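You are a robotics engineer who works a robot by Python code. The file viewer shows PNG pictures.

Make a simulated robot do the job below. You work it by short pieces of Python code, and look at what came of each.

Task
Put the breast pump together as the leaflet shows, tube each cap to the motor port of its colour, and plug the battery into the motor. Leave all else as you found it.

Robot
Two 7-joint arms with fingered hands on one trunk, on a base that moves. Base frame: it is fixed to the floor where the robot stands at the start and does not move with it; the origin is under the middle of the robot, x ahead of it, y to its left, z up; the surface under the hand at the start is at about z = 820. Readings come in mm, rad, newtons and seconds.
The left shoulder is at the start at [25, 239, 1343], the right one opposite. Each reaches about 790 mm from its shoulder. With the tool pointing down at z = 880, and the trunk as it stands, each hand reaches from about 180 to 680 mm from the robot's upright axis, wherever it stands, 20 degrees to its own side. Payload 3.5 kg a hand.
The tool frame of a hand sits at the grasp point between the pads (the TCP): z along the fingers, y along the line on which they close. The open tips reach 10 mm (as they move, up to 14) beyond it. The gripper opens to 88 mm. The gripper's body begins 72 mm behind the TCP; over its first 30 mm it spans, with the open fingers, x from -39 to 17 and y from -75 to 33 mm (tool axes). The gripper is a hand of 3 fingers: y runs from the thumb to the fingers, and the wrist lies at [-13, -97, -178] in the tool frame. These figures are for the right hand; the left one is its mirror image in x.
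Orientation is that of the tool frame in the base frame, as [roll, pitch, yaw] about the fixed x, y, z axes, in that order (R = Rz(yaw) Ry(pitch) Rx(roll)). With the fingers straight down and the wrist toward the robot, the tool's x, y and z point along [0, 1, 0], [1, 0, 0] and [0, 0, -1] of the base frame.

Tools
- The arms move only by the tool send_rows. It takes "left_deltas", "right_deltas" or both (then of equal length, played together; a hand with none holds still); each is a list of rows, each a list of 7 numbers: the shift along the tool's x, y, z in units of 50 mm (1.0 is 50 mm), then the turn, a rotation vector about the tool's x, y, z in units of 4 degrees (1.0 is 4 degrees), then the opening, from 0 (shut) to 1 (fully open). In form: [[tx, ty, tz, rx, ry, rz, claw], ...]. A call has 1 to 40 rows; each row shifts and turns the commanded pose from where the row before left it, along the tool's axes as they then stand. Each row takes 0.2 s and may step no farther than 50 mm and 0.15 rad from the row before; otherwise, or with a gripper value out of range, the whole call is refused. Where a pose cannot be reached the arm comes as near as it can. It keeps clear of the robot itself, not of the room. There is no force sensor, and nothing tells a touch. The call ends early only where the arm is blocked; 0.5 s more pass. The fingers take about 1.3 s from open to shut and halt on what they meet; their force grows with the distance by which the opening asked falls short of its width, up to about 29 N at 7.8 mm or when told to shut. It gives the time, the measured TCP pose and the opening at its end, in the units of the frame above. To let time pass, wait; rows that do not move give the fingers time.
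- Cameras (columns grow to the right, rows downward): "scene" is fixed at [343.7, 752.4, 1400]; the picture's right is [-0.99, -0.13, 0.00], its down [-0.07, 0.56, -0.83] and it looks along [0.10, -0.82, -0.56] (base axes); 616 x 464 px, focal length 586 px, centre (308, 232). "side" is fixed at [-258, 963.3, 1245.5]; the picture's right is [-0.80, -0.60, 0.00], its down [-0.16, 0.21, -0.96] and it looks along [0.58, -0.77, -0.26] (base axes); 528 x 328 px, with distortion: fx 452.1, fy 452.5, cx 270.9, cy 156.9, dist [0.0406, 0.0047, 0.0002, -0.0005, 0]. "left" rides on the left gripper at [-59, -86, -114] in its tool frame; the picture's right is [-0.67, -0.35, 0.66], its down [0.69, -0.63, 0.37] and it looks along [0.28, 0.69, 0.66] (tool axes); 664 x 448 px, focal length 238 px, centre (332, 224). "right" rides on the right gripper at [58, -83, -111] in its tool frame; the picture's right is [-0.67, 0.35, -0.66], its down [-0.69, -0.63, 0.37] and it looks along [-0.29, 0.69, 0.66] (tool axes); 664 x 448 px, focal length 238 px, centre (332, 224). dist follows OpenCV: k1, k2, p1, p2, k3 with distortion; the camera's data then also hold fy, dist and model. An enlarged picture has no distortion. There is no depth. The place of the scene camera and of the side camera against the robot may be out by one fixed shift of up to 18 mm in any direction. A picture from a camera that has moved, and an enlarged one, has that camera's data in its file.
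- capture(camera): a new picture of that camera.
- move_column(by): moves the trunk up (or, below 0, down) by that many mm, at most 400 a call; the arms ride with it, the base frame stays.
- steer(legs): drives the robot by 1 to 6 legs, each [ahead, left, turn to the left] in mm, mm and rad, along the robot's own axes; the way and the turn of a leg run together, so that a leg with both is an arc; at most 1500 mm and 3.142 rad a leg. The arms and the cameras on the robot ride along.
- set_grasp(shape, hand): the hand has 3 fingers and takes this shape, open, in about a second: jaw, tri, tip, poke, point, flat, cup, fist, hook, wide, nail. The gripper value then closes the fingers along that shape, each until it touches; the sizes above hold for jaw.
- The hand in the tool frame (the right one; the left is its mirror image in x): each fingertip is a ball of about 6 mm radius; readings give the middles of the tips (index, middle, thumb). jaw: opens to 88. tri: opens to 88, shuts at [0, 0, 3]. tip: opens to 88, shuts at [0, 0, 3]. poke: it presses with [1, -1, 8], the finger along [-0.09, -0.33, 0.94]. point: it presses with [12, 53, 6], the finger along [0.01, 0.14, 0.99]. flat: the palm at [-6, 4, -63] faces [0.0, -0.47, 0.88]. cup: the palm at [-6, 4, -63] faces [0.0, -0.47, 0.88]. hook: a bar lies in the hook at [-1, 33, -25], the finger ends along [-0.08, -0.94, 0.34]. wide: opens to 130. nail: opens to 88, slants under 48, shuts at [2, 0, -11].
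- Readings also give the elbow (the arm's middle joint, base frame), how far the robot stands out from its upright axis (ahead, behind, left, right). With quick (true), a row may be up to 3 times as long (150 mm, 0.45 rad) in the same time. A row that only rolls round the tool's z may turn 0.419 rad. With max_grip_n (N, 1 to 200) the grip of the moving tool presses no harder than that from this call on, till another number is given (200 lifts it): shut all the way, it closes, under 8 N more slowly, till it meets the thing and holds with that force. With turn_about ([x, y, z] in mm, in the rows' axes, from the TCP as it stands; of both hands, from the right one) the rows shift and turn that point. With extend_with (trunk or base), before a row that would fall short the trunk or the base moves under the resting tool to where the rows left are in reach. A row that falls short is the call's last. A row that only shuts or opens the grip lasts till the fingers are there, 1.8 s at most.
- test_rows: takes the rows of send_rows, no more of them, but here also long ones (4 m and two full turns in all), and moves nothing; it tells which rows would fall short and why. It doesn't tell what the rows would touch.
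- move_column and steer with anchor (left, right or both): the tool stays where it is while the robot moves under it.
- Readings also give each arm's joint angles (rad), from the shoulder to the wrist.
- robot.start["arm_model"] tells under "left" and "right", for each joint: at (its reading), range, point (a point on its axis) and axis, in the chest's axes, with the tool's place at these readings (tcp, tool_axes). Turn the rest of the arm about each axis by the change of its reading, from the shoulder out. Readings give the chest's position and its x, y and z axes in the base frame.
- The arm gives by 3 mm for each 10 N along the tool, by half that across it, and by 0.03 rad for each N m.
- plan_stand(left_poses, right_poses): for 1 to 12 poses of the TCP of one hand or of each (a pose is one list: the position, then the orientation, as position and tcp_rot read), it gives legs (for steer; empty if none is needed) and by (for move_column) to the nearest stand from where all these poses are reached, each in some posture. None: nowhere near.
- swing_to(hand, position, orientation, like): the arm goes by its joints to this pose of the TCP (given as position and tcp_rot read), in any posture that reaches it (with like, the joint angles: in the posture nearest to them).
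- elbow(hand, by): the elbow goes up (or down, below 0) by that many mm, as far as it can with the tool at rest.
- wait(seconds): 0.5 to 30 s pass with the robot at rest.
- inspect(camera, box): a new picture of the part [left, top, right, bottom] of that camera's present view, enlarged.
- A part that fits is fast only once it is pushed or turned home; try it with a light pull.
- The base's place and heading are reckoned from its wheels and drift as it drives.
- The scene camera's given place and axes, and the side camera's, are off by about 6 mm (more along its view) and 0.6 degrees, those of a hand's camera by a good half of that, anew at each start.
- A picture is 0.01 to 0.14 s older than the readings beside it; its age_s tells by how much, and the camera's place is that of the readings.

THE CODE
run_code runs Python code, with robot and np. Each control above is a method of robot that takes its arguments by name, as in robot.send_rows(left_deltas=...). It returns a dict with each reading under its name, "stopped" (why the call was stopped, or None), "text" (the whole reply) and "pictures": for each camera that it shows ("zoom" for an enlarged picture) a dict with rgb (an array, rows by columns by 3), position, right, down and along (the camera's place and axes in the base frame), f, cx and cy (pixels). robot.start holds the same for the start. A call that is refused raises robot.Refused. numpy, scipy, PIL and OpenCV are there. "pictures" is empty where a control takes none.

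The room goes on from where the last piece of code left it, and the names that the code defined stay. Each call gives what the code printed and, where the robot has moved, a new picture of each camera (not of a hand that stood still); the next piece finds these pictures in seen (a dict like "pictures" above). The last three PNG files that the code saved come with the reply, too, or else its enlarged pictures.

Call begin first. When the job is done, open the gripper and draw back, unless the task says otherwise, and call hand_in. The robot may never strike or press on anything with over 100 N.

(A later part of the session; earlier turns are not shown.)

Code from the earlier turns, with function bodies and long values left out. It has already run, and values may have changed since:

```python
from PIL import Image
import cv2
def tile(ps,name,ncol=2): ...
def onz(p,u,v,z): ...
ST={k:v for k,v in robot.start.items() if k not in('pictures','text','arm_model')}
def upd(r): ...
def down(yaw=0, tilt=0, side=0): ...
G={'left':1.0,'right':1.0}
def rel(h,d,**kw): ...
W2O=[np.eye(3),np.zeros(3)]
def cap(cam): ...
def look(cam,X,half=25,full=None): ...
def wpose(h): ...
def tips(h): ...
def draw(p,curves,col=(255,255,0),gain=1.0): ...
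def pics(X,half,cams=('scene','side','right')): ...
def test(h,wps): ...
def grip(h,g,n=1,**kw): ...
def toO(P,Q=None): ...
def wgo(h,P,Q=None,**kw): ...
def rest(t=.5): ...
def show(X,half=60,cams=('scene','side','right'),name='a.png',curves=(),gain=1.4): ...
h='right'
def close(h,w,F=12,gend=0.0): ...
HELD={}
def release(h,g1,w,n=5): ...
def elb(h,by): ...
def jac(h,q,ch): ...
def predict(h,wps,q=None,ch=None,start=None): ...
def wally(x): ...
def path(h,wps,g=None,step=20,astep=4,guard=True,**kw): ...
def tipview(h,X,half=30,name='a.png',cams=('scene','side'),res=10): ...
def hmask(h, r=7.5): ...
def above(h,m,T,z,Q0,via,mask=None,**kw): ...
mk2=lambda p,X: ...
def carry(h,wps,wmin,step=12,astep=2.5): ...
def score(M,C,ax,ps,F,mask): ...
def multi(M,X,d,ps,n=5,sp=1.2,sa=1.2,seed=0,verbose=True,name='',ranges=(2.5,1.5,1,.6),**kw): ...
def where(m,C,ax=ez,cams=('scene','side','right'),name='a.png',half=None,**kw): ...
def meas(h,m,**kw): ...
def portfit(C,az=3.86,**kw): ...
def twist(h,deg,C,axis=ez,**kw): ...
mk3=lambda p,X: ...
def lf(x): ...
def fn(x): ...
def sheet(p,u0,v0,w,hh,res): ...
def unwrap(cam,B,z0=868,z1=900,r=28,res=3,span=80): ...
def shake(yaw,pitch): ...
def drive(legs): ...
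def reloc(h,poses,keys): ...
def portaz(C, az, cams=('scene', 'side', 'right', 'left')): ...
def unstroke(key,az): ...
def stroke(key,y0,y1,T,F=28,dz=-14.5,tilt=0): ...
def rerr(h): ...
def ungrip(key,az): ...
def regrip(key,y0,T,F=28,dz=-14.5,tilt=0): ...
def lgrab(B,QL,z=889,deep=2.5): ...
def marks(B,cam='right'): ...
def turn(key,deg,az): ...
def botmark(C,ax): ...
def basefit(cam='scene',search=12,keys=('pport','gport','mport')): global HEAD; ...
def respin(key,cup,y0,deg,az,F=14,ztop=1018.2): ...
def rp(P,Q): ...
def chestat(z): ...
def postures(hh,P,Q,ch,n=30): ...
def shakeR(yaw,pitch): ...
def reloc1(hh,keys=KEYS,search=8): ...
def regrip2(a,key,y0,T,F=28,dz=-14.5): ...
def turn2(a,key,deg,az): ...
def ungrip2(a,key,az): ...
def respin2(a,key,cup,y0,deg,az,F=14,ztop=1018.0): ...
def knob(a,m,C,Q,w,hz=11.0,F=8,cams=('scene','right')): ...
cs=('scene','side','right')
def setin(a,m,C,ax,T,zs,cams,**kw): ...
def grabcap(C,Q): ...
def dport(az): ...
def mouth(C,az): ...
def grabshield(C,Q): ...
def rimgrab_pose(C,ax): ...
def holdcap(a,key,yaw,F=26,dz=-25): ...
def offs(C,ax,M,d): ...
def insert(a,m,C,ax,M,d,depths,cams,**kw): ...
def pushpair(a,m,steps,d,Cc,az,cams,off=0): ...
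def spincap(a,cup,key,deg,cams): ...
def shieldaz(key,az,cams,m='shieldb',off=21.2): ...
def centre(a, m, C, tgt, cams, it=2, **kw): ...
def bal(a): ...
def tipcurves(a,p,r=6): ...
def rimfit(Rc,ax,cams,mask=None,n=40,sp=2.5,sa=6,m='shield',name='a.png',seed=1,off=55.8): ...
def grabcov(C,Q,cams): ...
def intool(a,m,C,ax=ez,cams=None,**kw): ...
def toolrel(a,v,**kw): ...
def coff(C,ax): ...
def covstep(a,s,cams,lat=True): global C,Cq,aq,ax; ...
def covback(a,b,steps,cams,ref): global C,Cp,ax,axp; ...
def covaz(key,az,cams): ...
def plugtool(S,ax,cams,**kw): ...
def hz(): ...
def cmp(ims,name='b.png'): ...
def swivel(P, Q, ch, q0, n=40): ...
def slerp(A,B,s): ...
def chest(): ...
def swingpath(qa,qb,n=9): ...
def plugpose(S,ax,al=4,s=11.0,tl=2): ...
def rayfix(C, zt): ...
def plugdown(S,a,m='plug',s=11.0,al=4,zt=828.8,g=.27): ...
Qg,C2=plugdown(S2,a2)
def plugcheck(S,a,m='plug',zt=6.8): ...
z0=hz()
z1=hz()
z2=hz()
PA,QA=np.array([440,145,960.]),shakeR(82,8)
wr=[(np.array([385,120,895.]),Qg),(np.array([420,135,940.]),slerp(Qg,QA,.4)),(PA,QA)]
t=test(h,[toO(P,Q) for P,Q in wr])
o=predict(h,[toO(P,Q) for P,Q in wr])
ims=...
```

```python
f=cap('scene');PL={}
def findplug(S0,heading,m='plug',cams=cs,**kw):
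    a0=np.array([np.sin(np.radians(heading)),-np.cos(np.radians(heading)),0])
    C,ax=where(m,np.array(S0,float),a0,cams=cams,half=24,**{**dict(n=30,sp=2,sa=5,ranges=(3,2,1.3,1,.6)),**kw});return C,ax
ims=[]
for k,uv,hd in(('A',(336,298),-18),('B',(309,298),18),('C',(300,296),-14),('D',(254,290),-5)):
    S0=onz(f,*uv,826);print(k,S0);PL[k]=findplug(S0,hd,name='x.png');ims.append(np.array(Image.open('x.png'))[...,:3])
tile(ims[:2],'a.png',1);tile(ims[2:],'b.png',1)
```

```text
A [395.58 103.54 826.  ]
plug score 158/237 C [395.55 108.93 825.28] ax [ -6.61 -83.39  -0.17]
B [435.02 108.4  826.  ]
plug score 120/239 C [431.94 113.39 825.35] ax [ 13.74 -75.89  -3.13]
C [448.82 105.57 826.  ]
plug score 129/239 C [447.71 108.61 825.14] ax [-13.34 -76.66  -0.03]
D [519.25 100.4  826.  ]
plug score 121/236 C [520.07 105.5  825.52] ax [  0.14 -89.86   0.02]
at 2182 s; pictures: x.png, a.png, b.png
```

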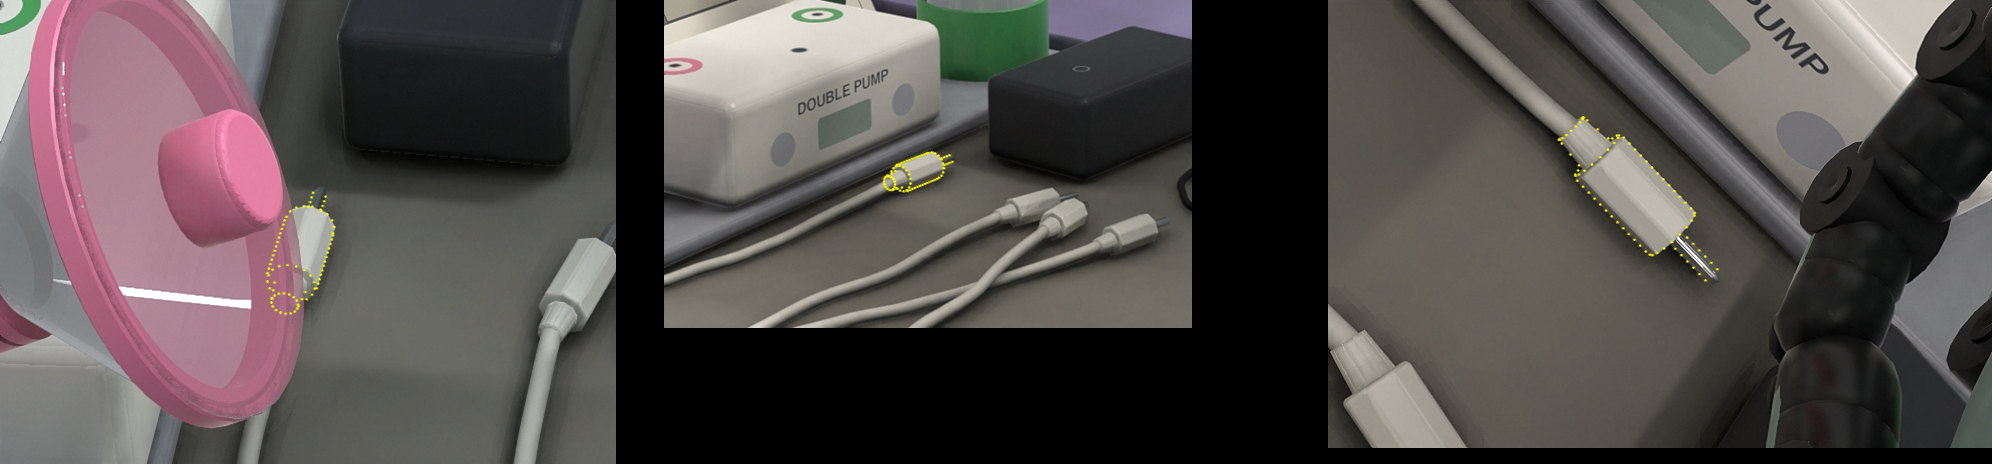

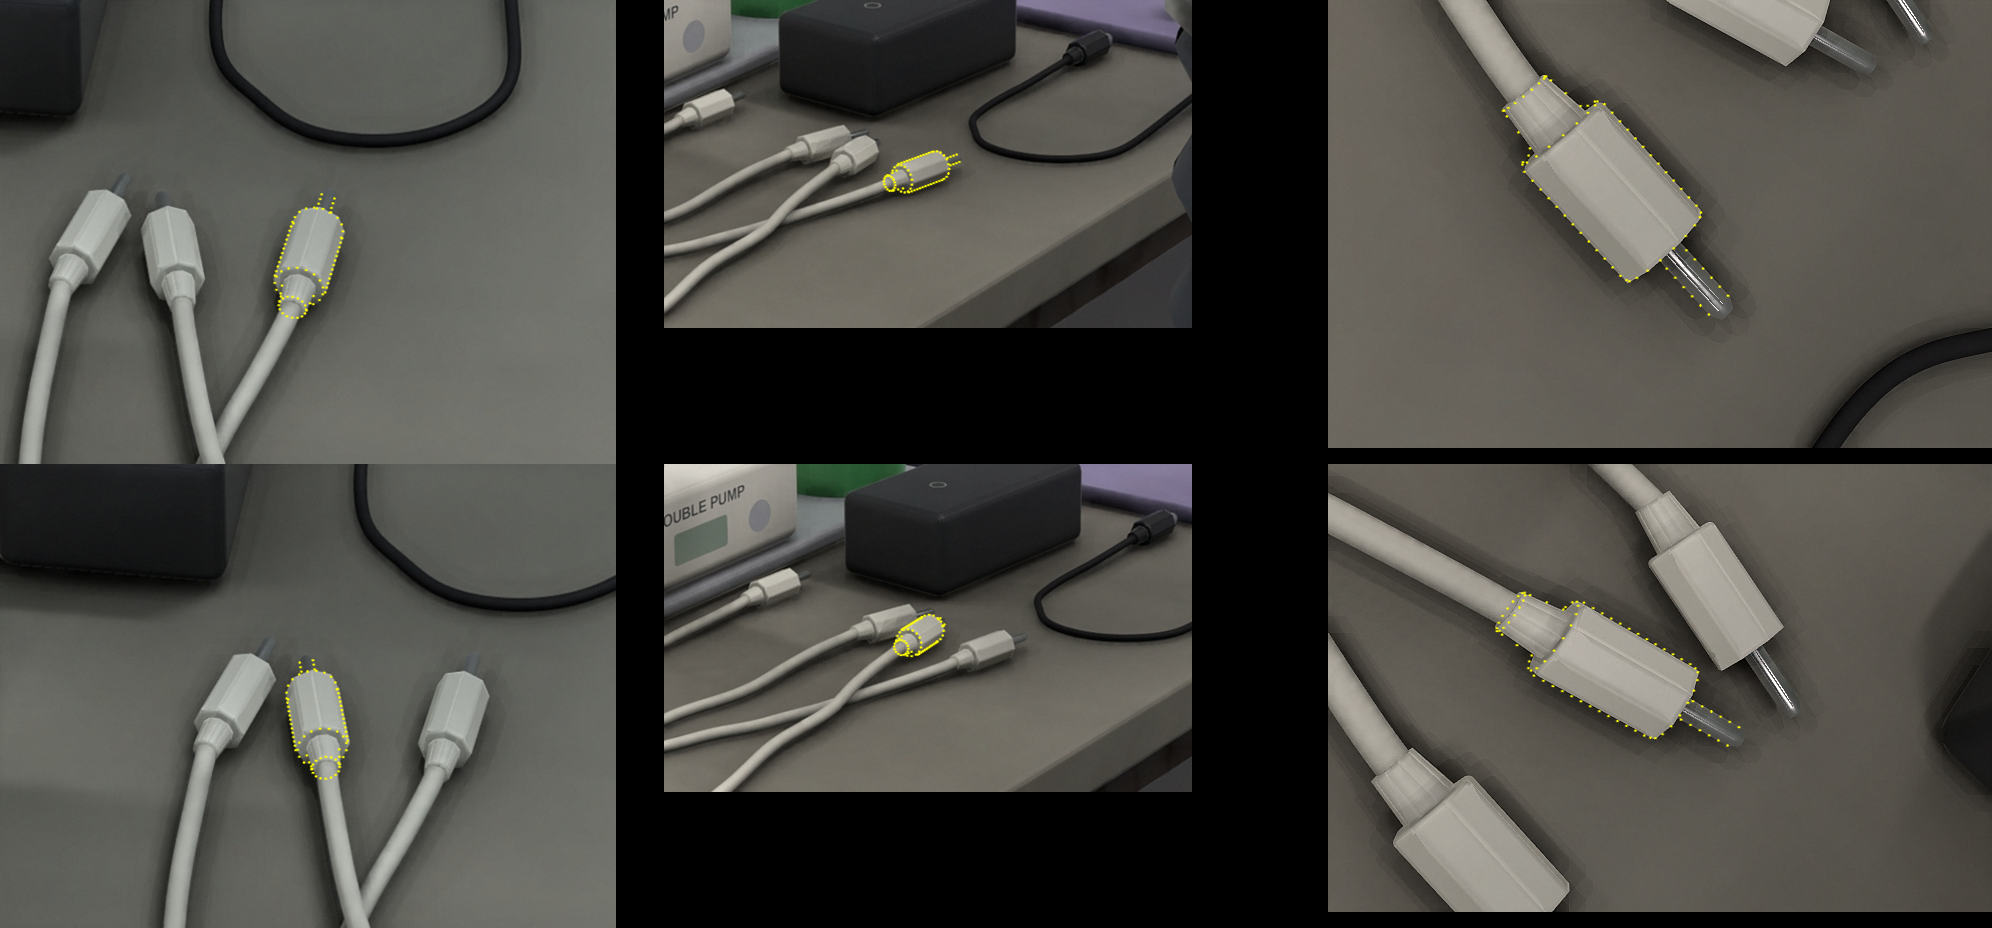

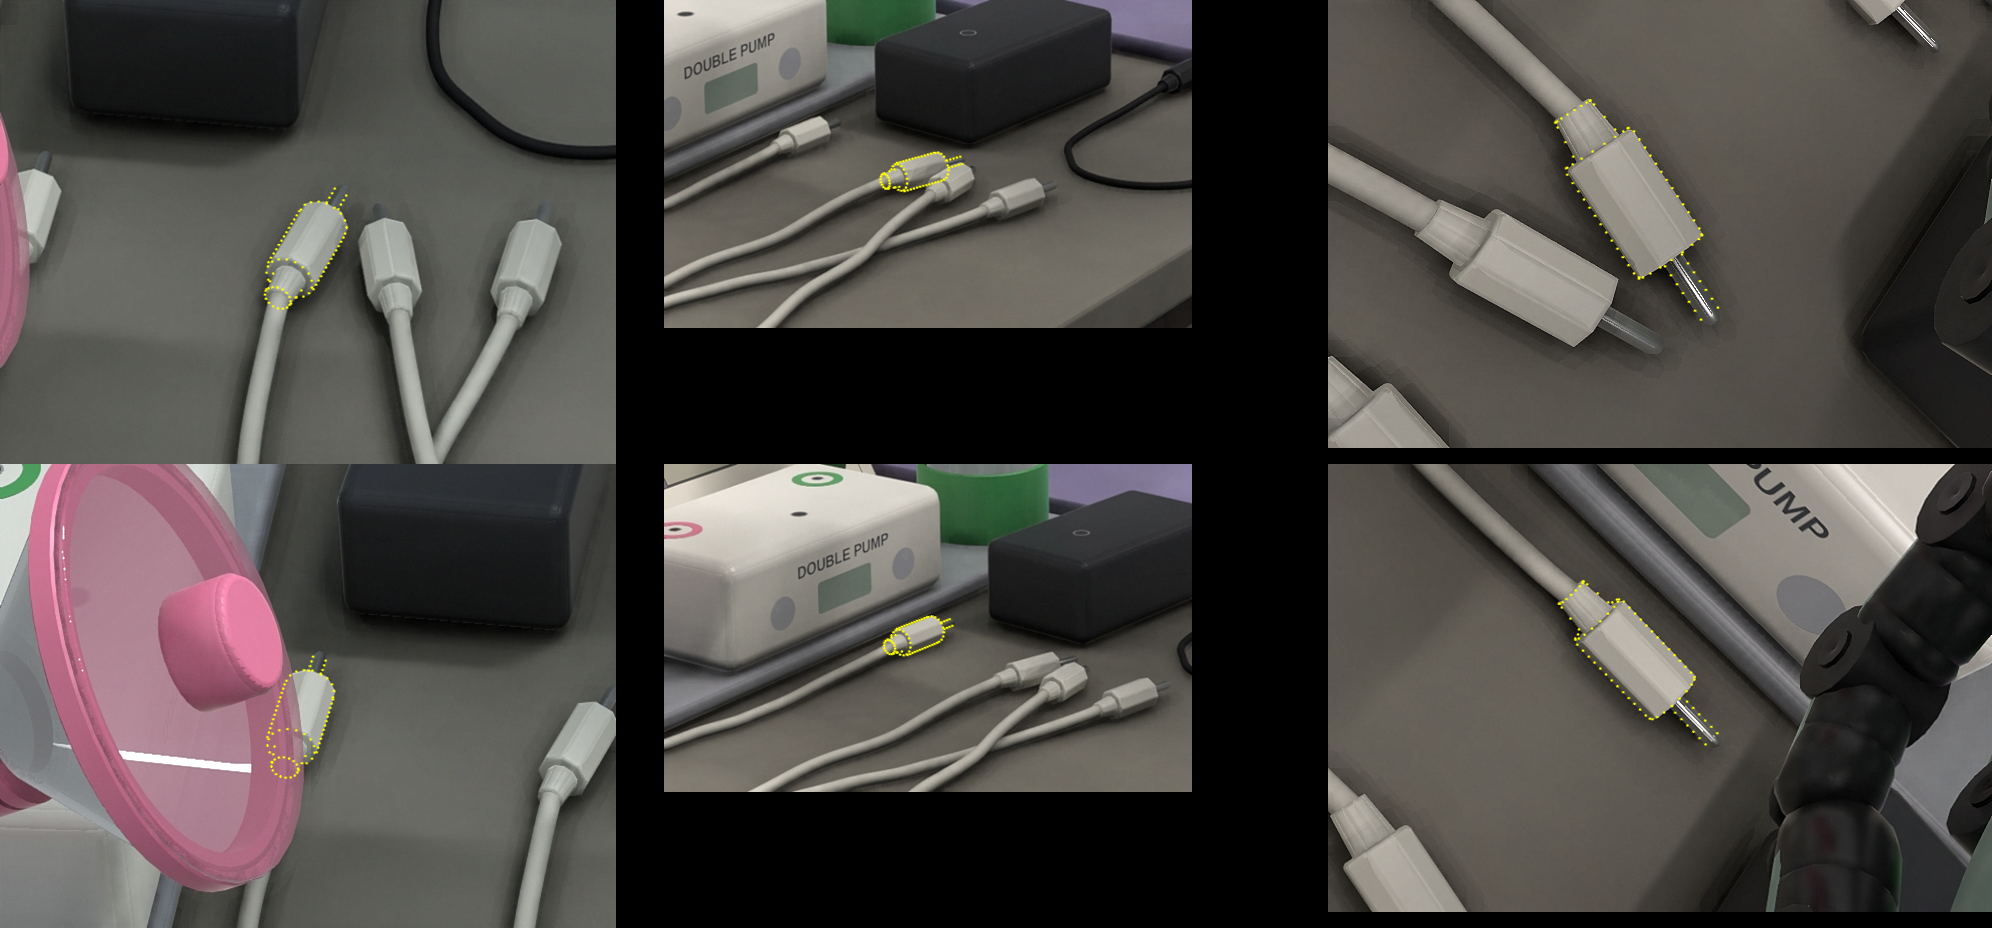

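```python
import inspect
from PIL import Image
a=cap('scene');b=cap('side')
Image.fromarray(a['rgb']).resize((1232,928),Image.LANCZOS).save('a.png')
Image.fromarray(b['rgb']).resize((1320,820),Image.LANCZOS).save('b.png')
ps=show([430,130,825],110,('scene','side','right'),'c.png')
print(PL, ST['right_position'],ST['right_joints'] if 'right_joints' in ST else list(ST.keys()))
```

```text
{'A': (array([395.55, 108.93, 825.28]), array([-0.12, -0.99, -0.  ])), 'B': (array([431.94, 113.39, 825.35]), array([ 0.24, -0.97, -0.05])), 'C': (array([447.71, 108.61, 825.14]), array([-0.23, -0.97, -0.  ])), 'D': (array([520.07, 105.5 , 825.52]), array([ 0., -1.,  0.]))} [429.4, 107.0, 934.0] ['stopped', 'clock', 'left_position', 'left_tcp_rot', 'left_width', 'left_shape', 'left_fingertips', 'left_joint angles', 'left_elbow', 'right_position', 'right_tcp_rot', 'right_width', 'right_shape', 'right_fingertips', 'right_joint angles', 'right_elbow', 'trunk travel left (down, up)', 'robot x, y, heading', 'stands out', 'chest position', 'chest axes', "left joints allow a turn about the tool's z of", "right joints allow a turn about the tool's z of", 'left hand out of reach, approached as far as the arm can']
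at 2182 s; pictures: a.png, b.png, c.png
```

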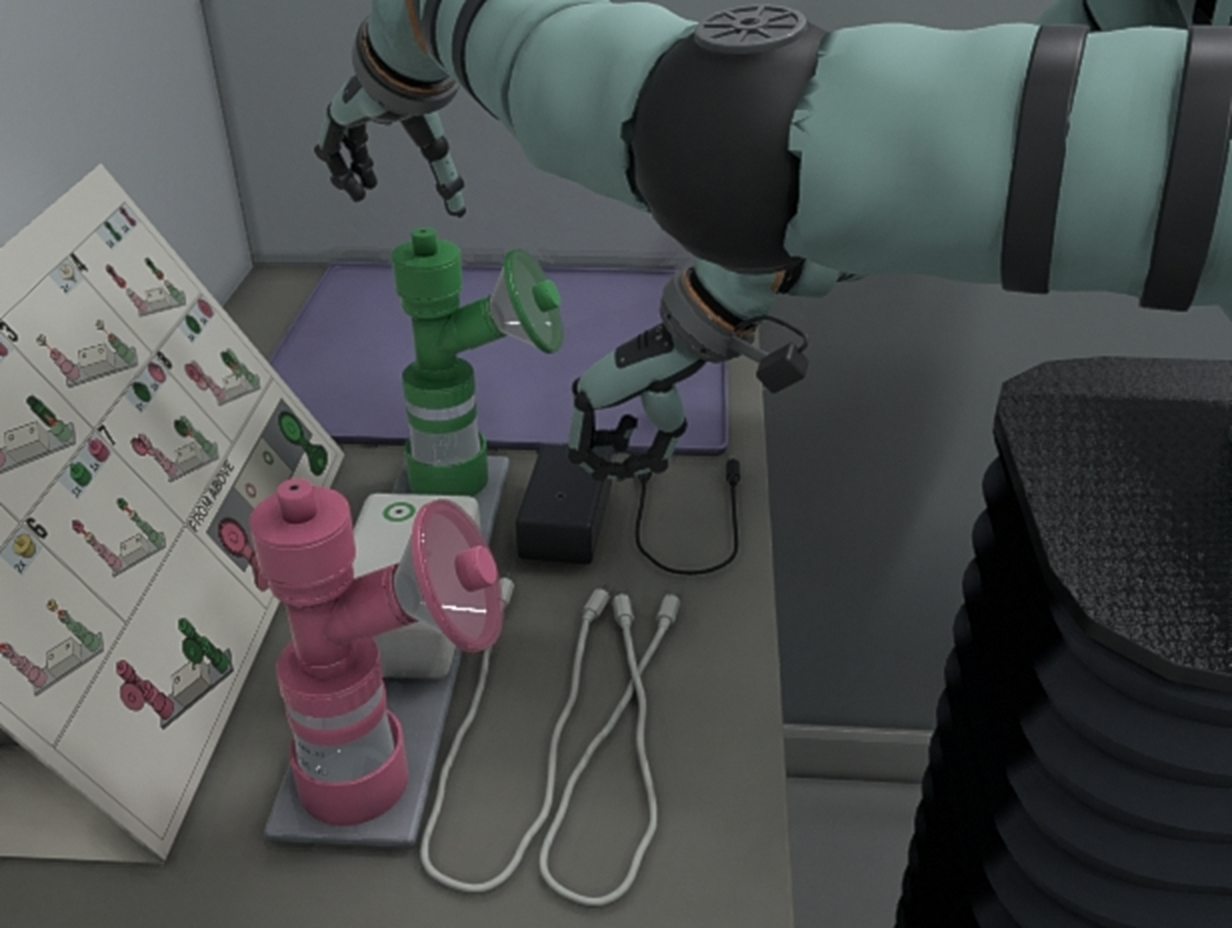

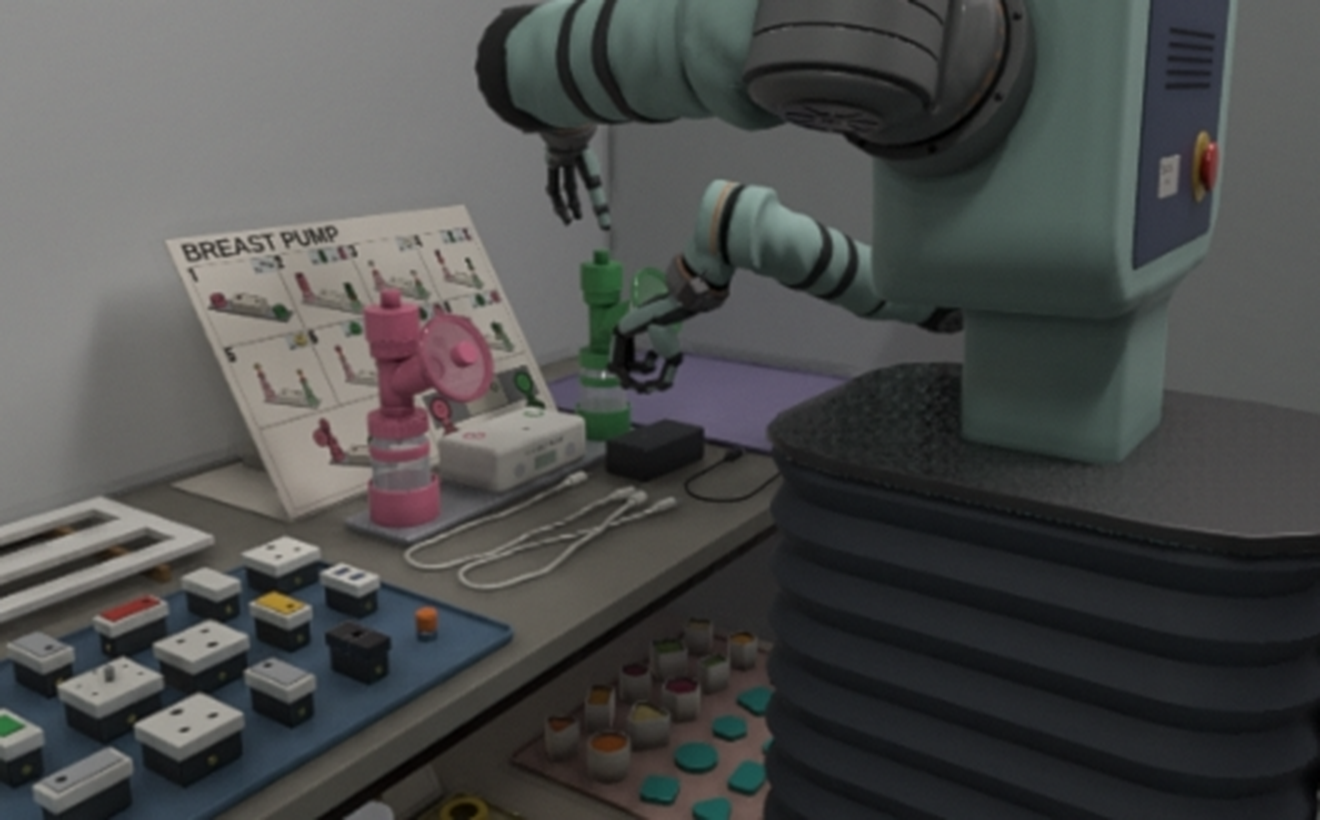

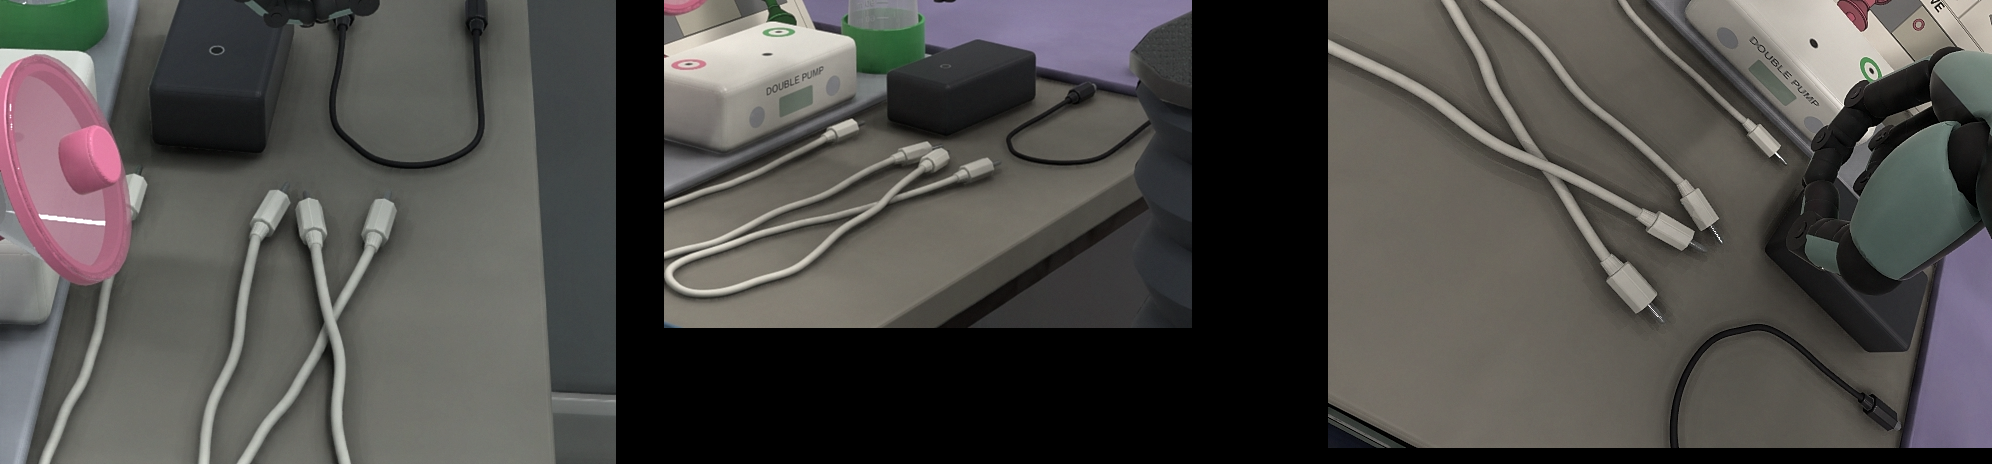

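```python
ims=[]
for g in (.14,.27,.4):
    grip(h,g,3);rest()
    p,R=wpose(h)
    ps=pics(p+[0,0,25],60,('scene','side'))
    ims+= [draw(q,tipcurves(h,q),gain=2) for q in ps]
tile(ims,'a.png',2)
print(wpose(h)[0])
```

```text
right width 11.7 [[2.5, 12.1, -11.4], [-7.0, -4.2, -39.8], [2.9, -12.3, -12.0]]
right width 24.2 [[1.4, 18.4, -11.3], [-7.0, -4.2, -39.8], [1.8, -18.1, -12.3]]
right width 34.9 [[1.0, 22.4, -11.8], [-7.0, -4.2, -39.8], [1.5, -24.0, -12.5]]
[428.93 107.37 934.  ]
at 2187 s; pictures: scene, right, side, a.png
```

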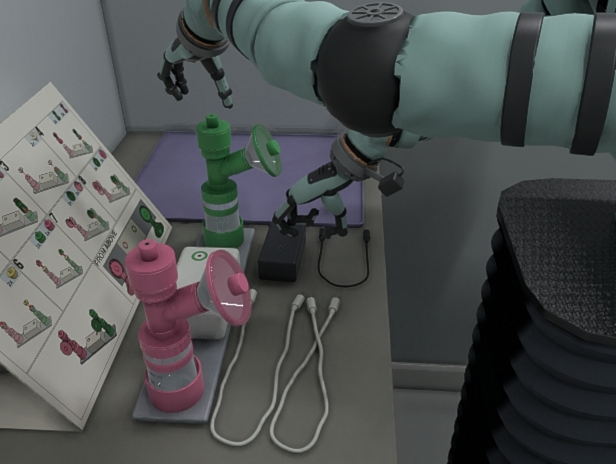

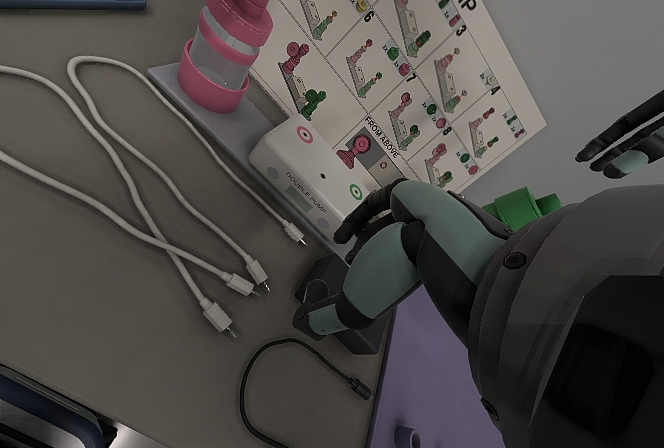

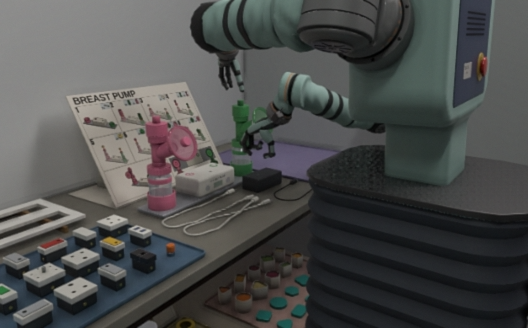

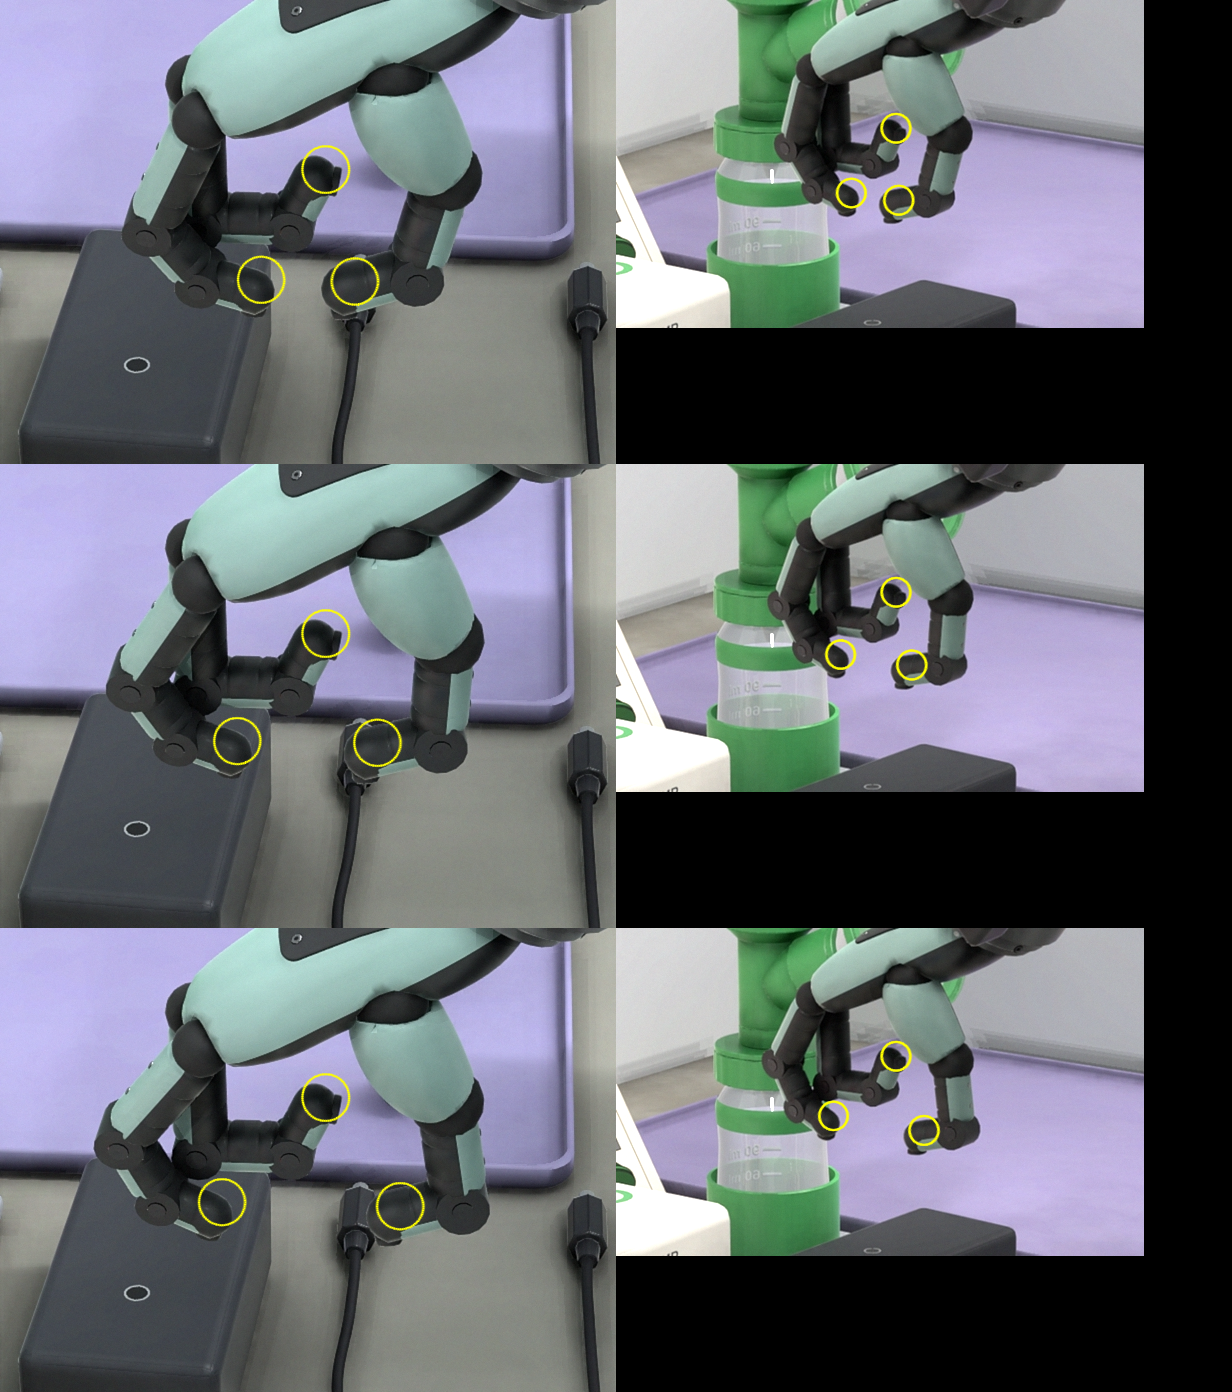

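```python
grip(h,.2,3);rest()
T=tips(h);ims=[]
for c in ('scene','side','right','left'):
    q=look(c,(T[0]+T[2])/2-[0,0,3],16)
    if q is None: continue
    im=np.clip((q['rgb']/255.)**0.55*255*1.1,0,255).astype(np.uint8)
    ims.append(cv2.resize(im,None,fx=900/im.shape[1],fy=900/im.shape[1],interpolation=cv2.INTER_CUBIC))
    print(c,q['f'],np.linalg.norm(q['position']-T[0]))
tile(ims,'a.png',2)
```

```text
right width 18.2 [[1.2, 14.7, -10.4], [-7.0, -4.2, -39.8], [1.6, -15.6, -10.3]]
scene 3486.1 796.1628695761281
side 2712.6 1147.9015240142573
right 1437.5 159.90287442938114
at 2189 s; pictures: scene, right, side, a.png
```

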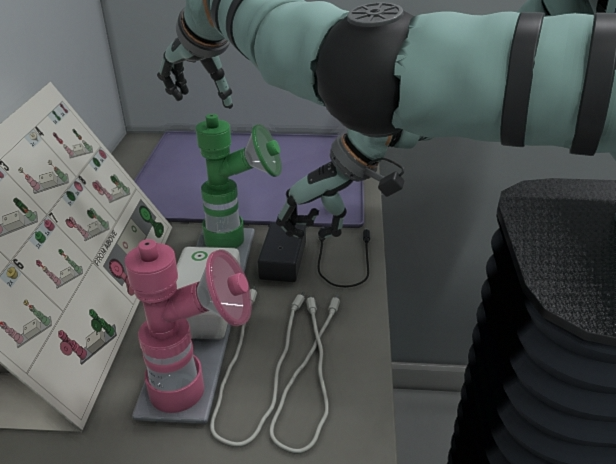

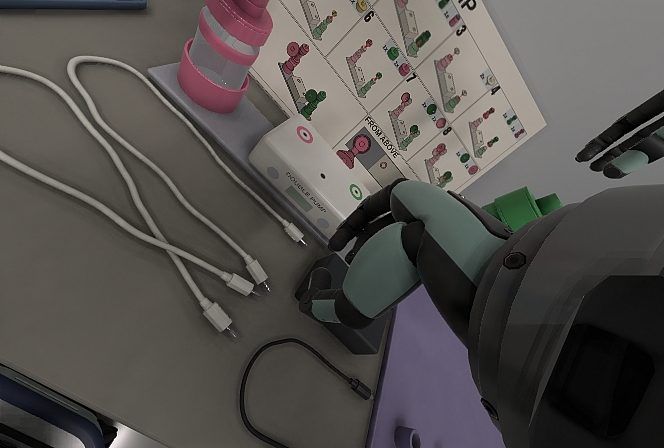

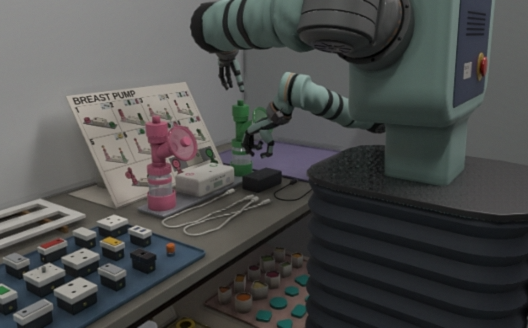

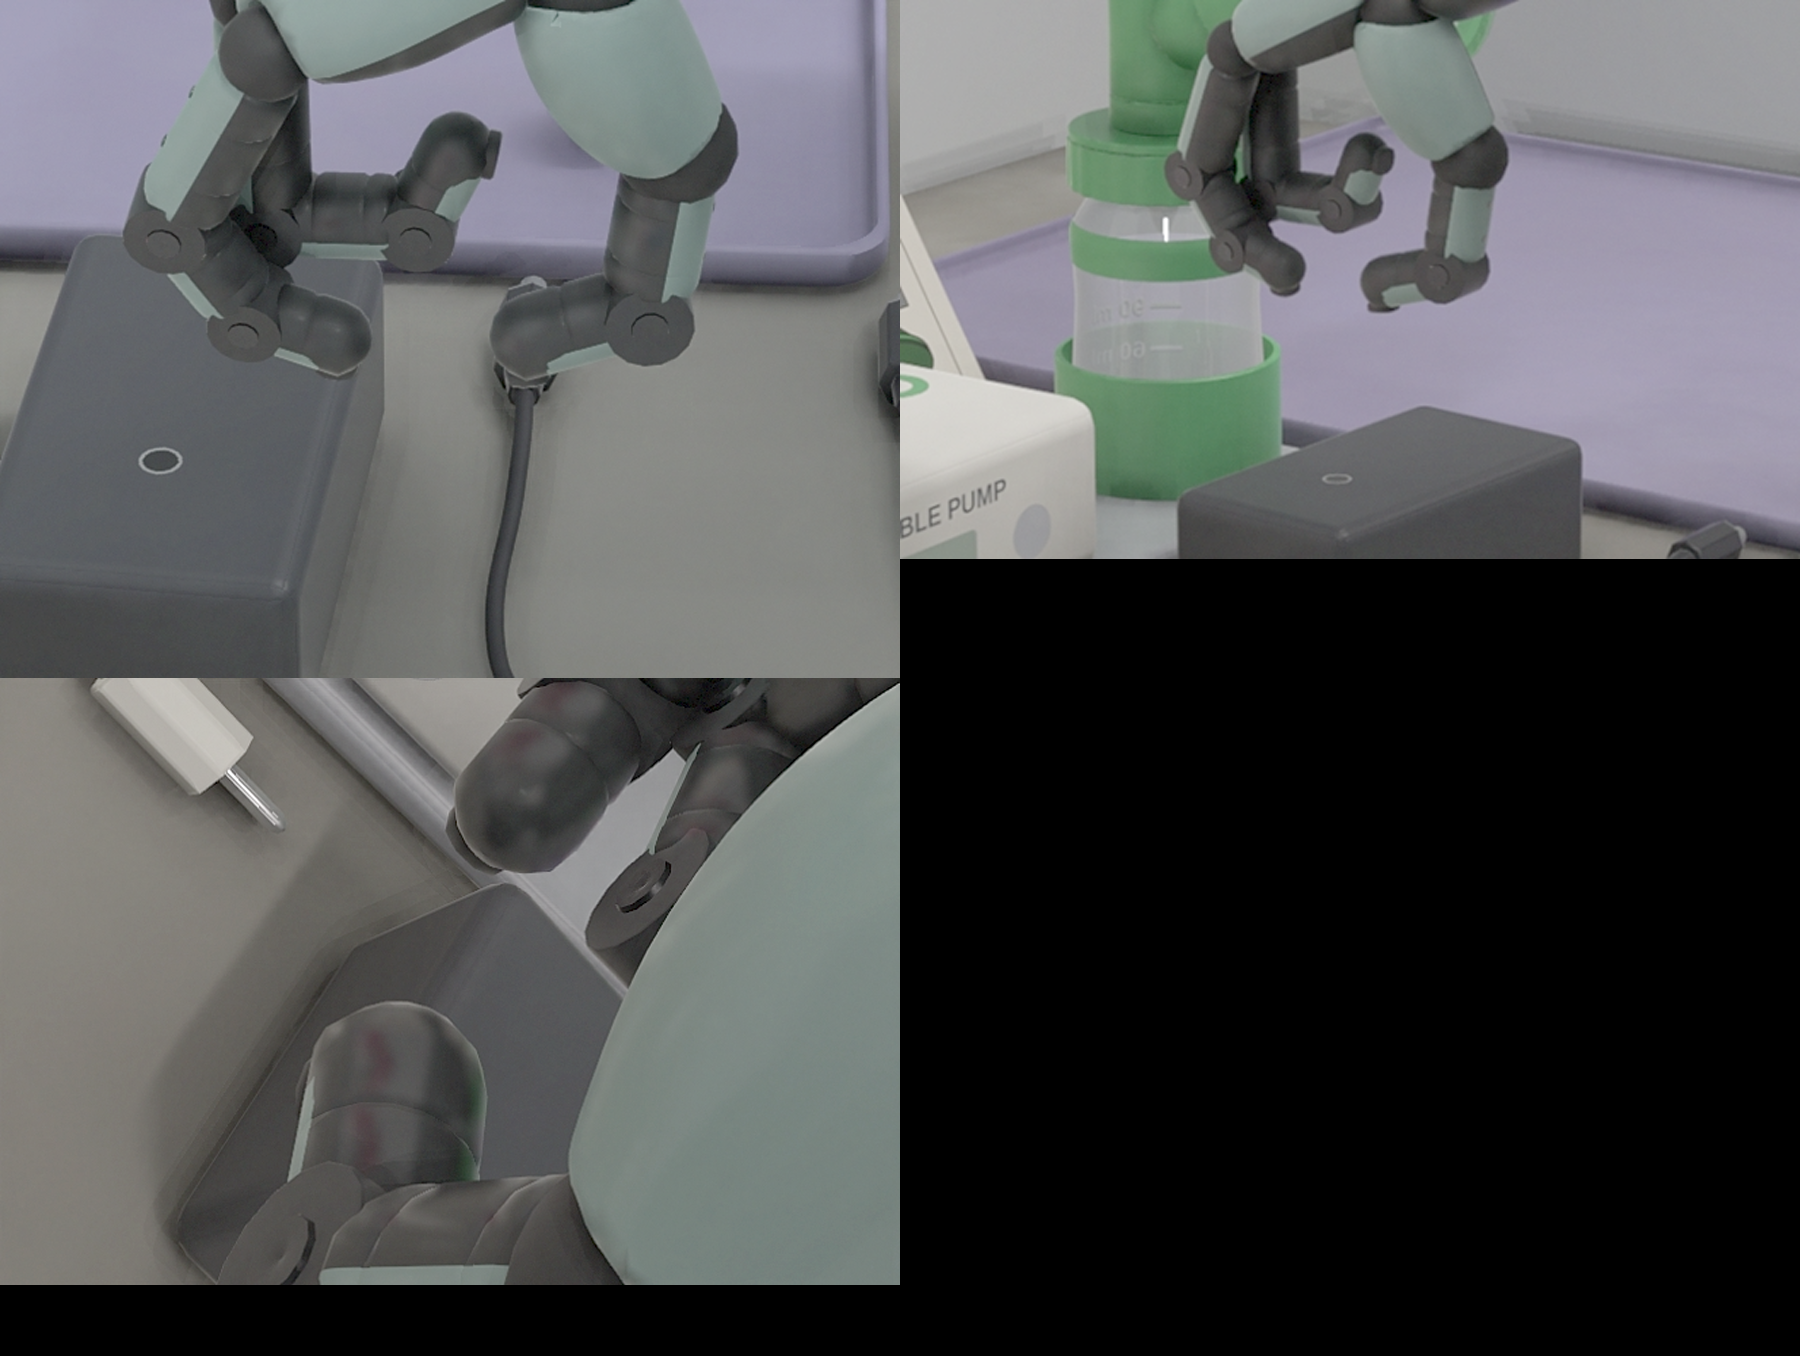

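```python
upd(robot.set_grasp(shape='tri',hand='right'));G[h]=1.0
S,a=findplug(PL['A'][0],-6.6);PL['A']=(S,a)
grip(h,.27,2)
Pg,Qg=plugpose(S,a,4,10.8)
wgo(h,[Pg[0],Pg[1],880],Qg,step=14)
Qg,C2=plugdown(S,a,s=10.8,al=4,zt=831.6,g=.27)
```

```text
plug score 157/237 C [395.6  108.89 825.23] ax [ -6.66 -83.34  -0.1 ]
right width 25.1 [[6.9, 18.6, 3.1], [-7.7, 18.0, 3.4], [0.3, -18.5, 2.3]]
right at [396.1 117.9 878.1] err [-1.05 -1.5  -0.92] [0.08 0.33 0.11] w 25.0 elb [198.6, -134.1, 993.0]
right arrived [396.45 120.1  845.3 ] off [-0.03  0.23  0.7 ] [ 0.01 -0.33 -0.3 ] elb [200.8, -138.4, 995.2]
plug score 32/52 C [393.48 109.03 826.16] ax [ -6.66 -83.34  -0.1 ]
 hover: cam [-10.01  -2.4   19.8 ] fixed [-9.82 -0.32 20.8 ] use [-10.27  -2.1   20.3 ] want [-9.63 -0.3  20.09]
plug score 33/54 C [392.4  109.49 827.78] ax [ -6.66 -83.34  -0.1 ]
 down: cam [-10.42  -0.44   4.74] at z 4 [-9.99 -0.97  4.  ] fixed [-10.45   2.71   7.43] want [-10.54   0.16   7.13] lag [-0.66  0.53 -0.15]
at 2198 s; pictures: scene, right, side, a.png, b.png, c.png
```

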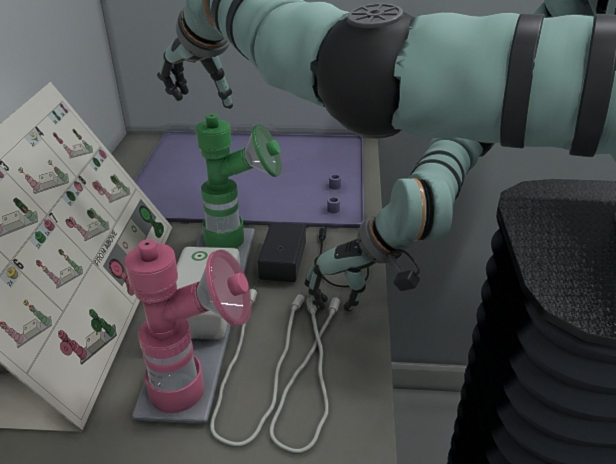

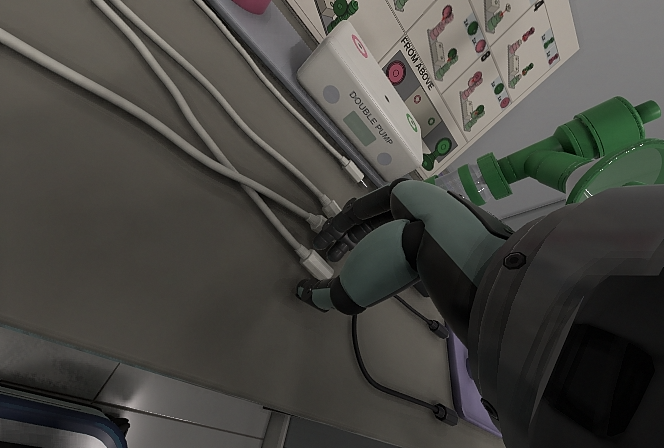

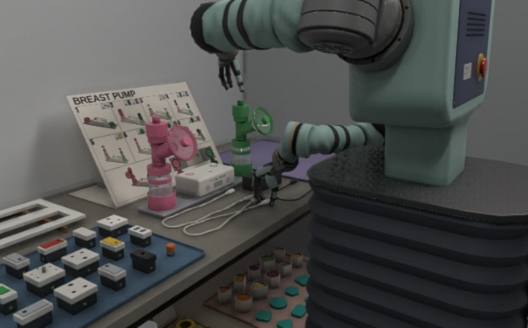

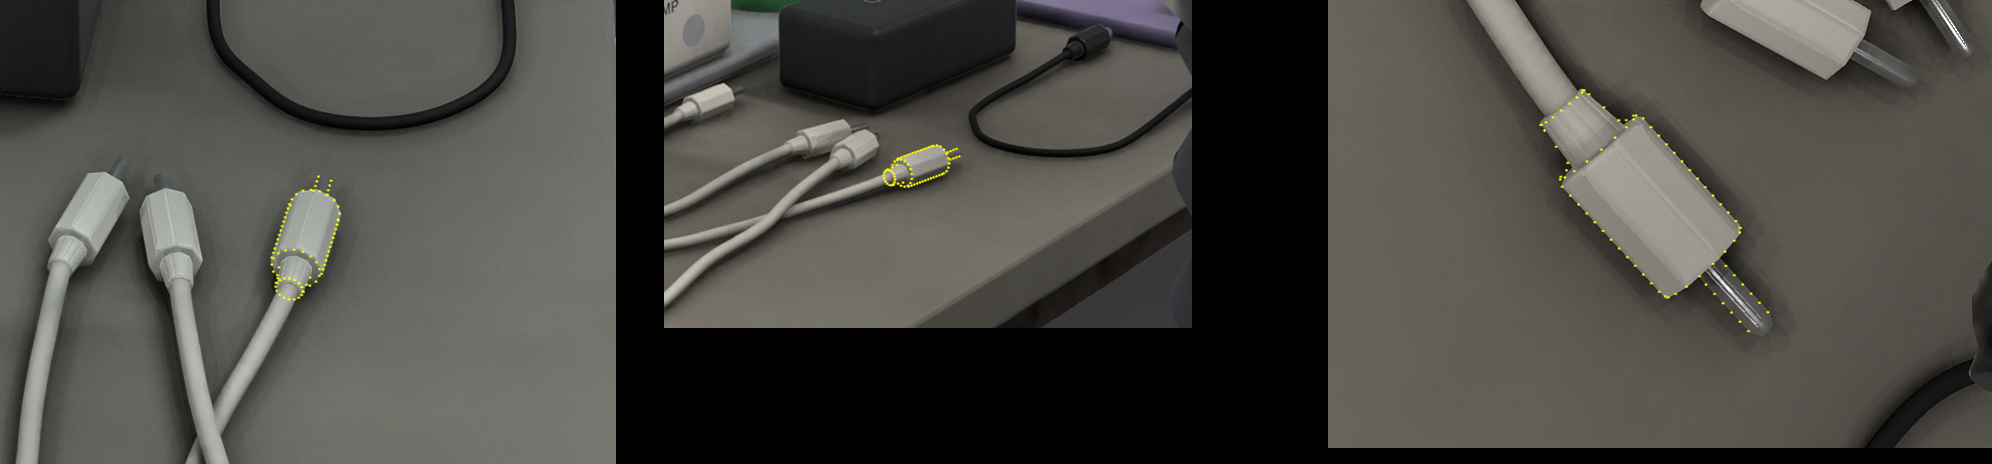

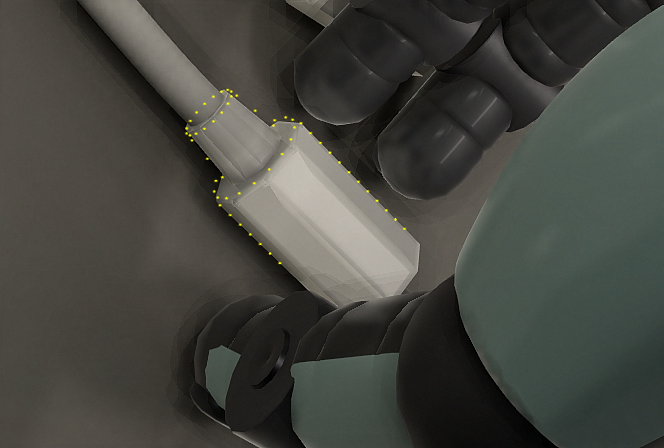

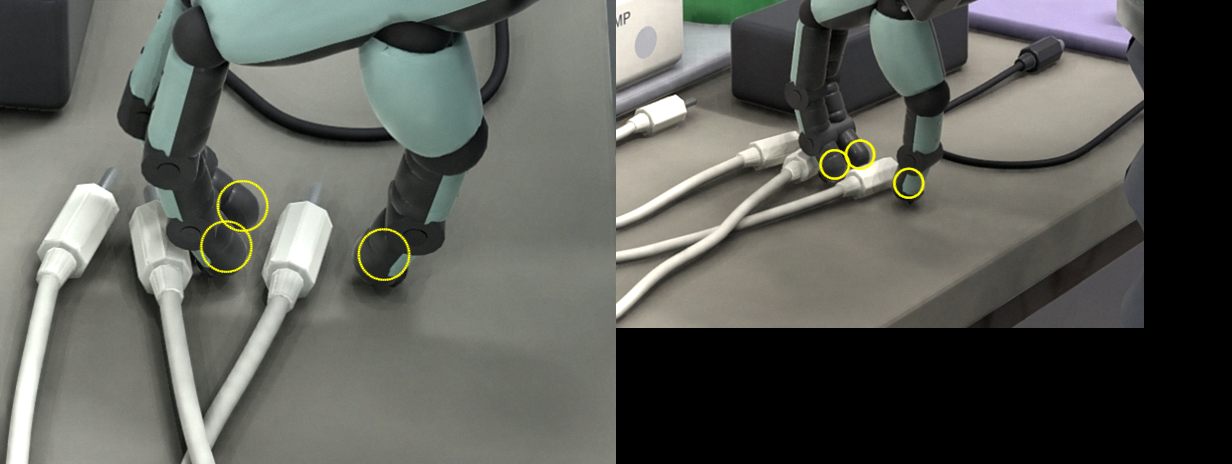

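```python
rel(h,W2O[0].T@np.array([1.5,0,0]),quiet=True)
close(h,11.5,F=6);i0=hz()
rel(h,W2O[0].T@np.array([0,0,2.]),quiet=True,step=2)
rel(h,W2O[0].T@np.array([-24,0,0.]),quiet=True,step=6);rest();i1=hz();print(ST['right_width'])
rel(h,W2O[0].T@np.array([0,0,-2.]),quiet=True,step=2)
release(h,.27,11,n=5);rest();i2=hz()
rel(h,W2O[0].T@np.array([0,0,60.]),quiet=True,step=10);rest()
tile([i0,i1,i2],'b.png',3)
S,a=findplug([372,109,825.3],-7);PL['A']=(S,a)
```

```text
right closed 7.3 [[8.0, 9.9, 3.1], [-7.4, 10.1, 2.5], [-0.1, -11.0, 3.6]]
7.6
right open 21.2
plug score 142/245 C [373.26 107.31 825.18] ax [-10.73 -79.27  -0.27]
at 2210 s; pictures: scene, right, side, b.png, a.png
```

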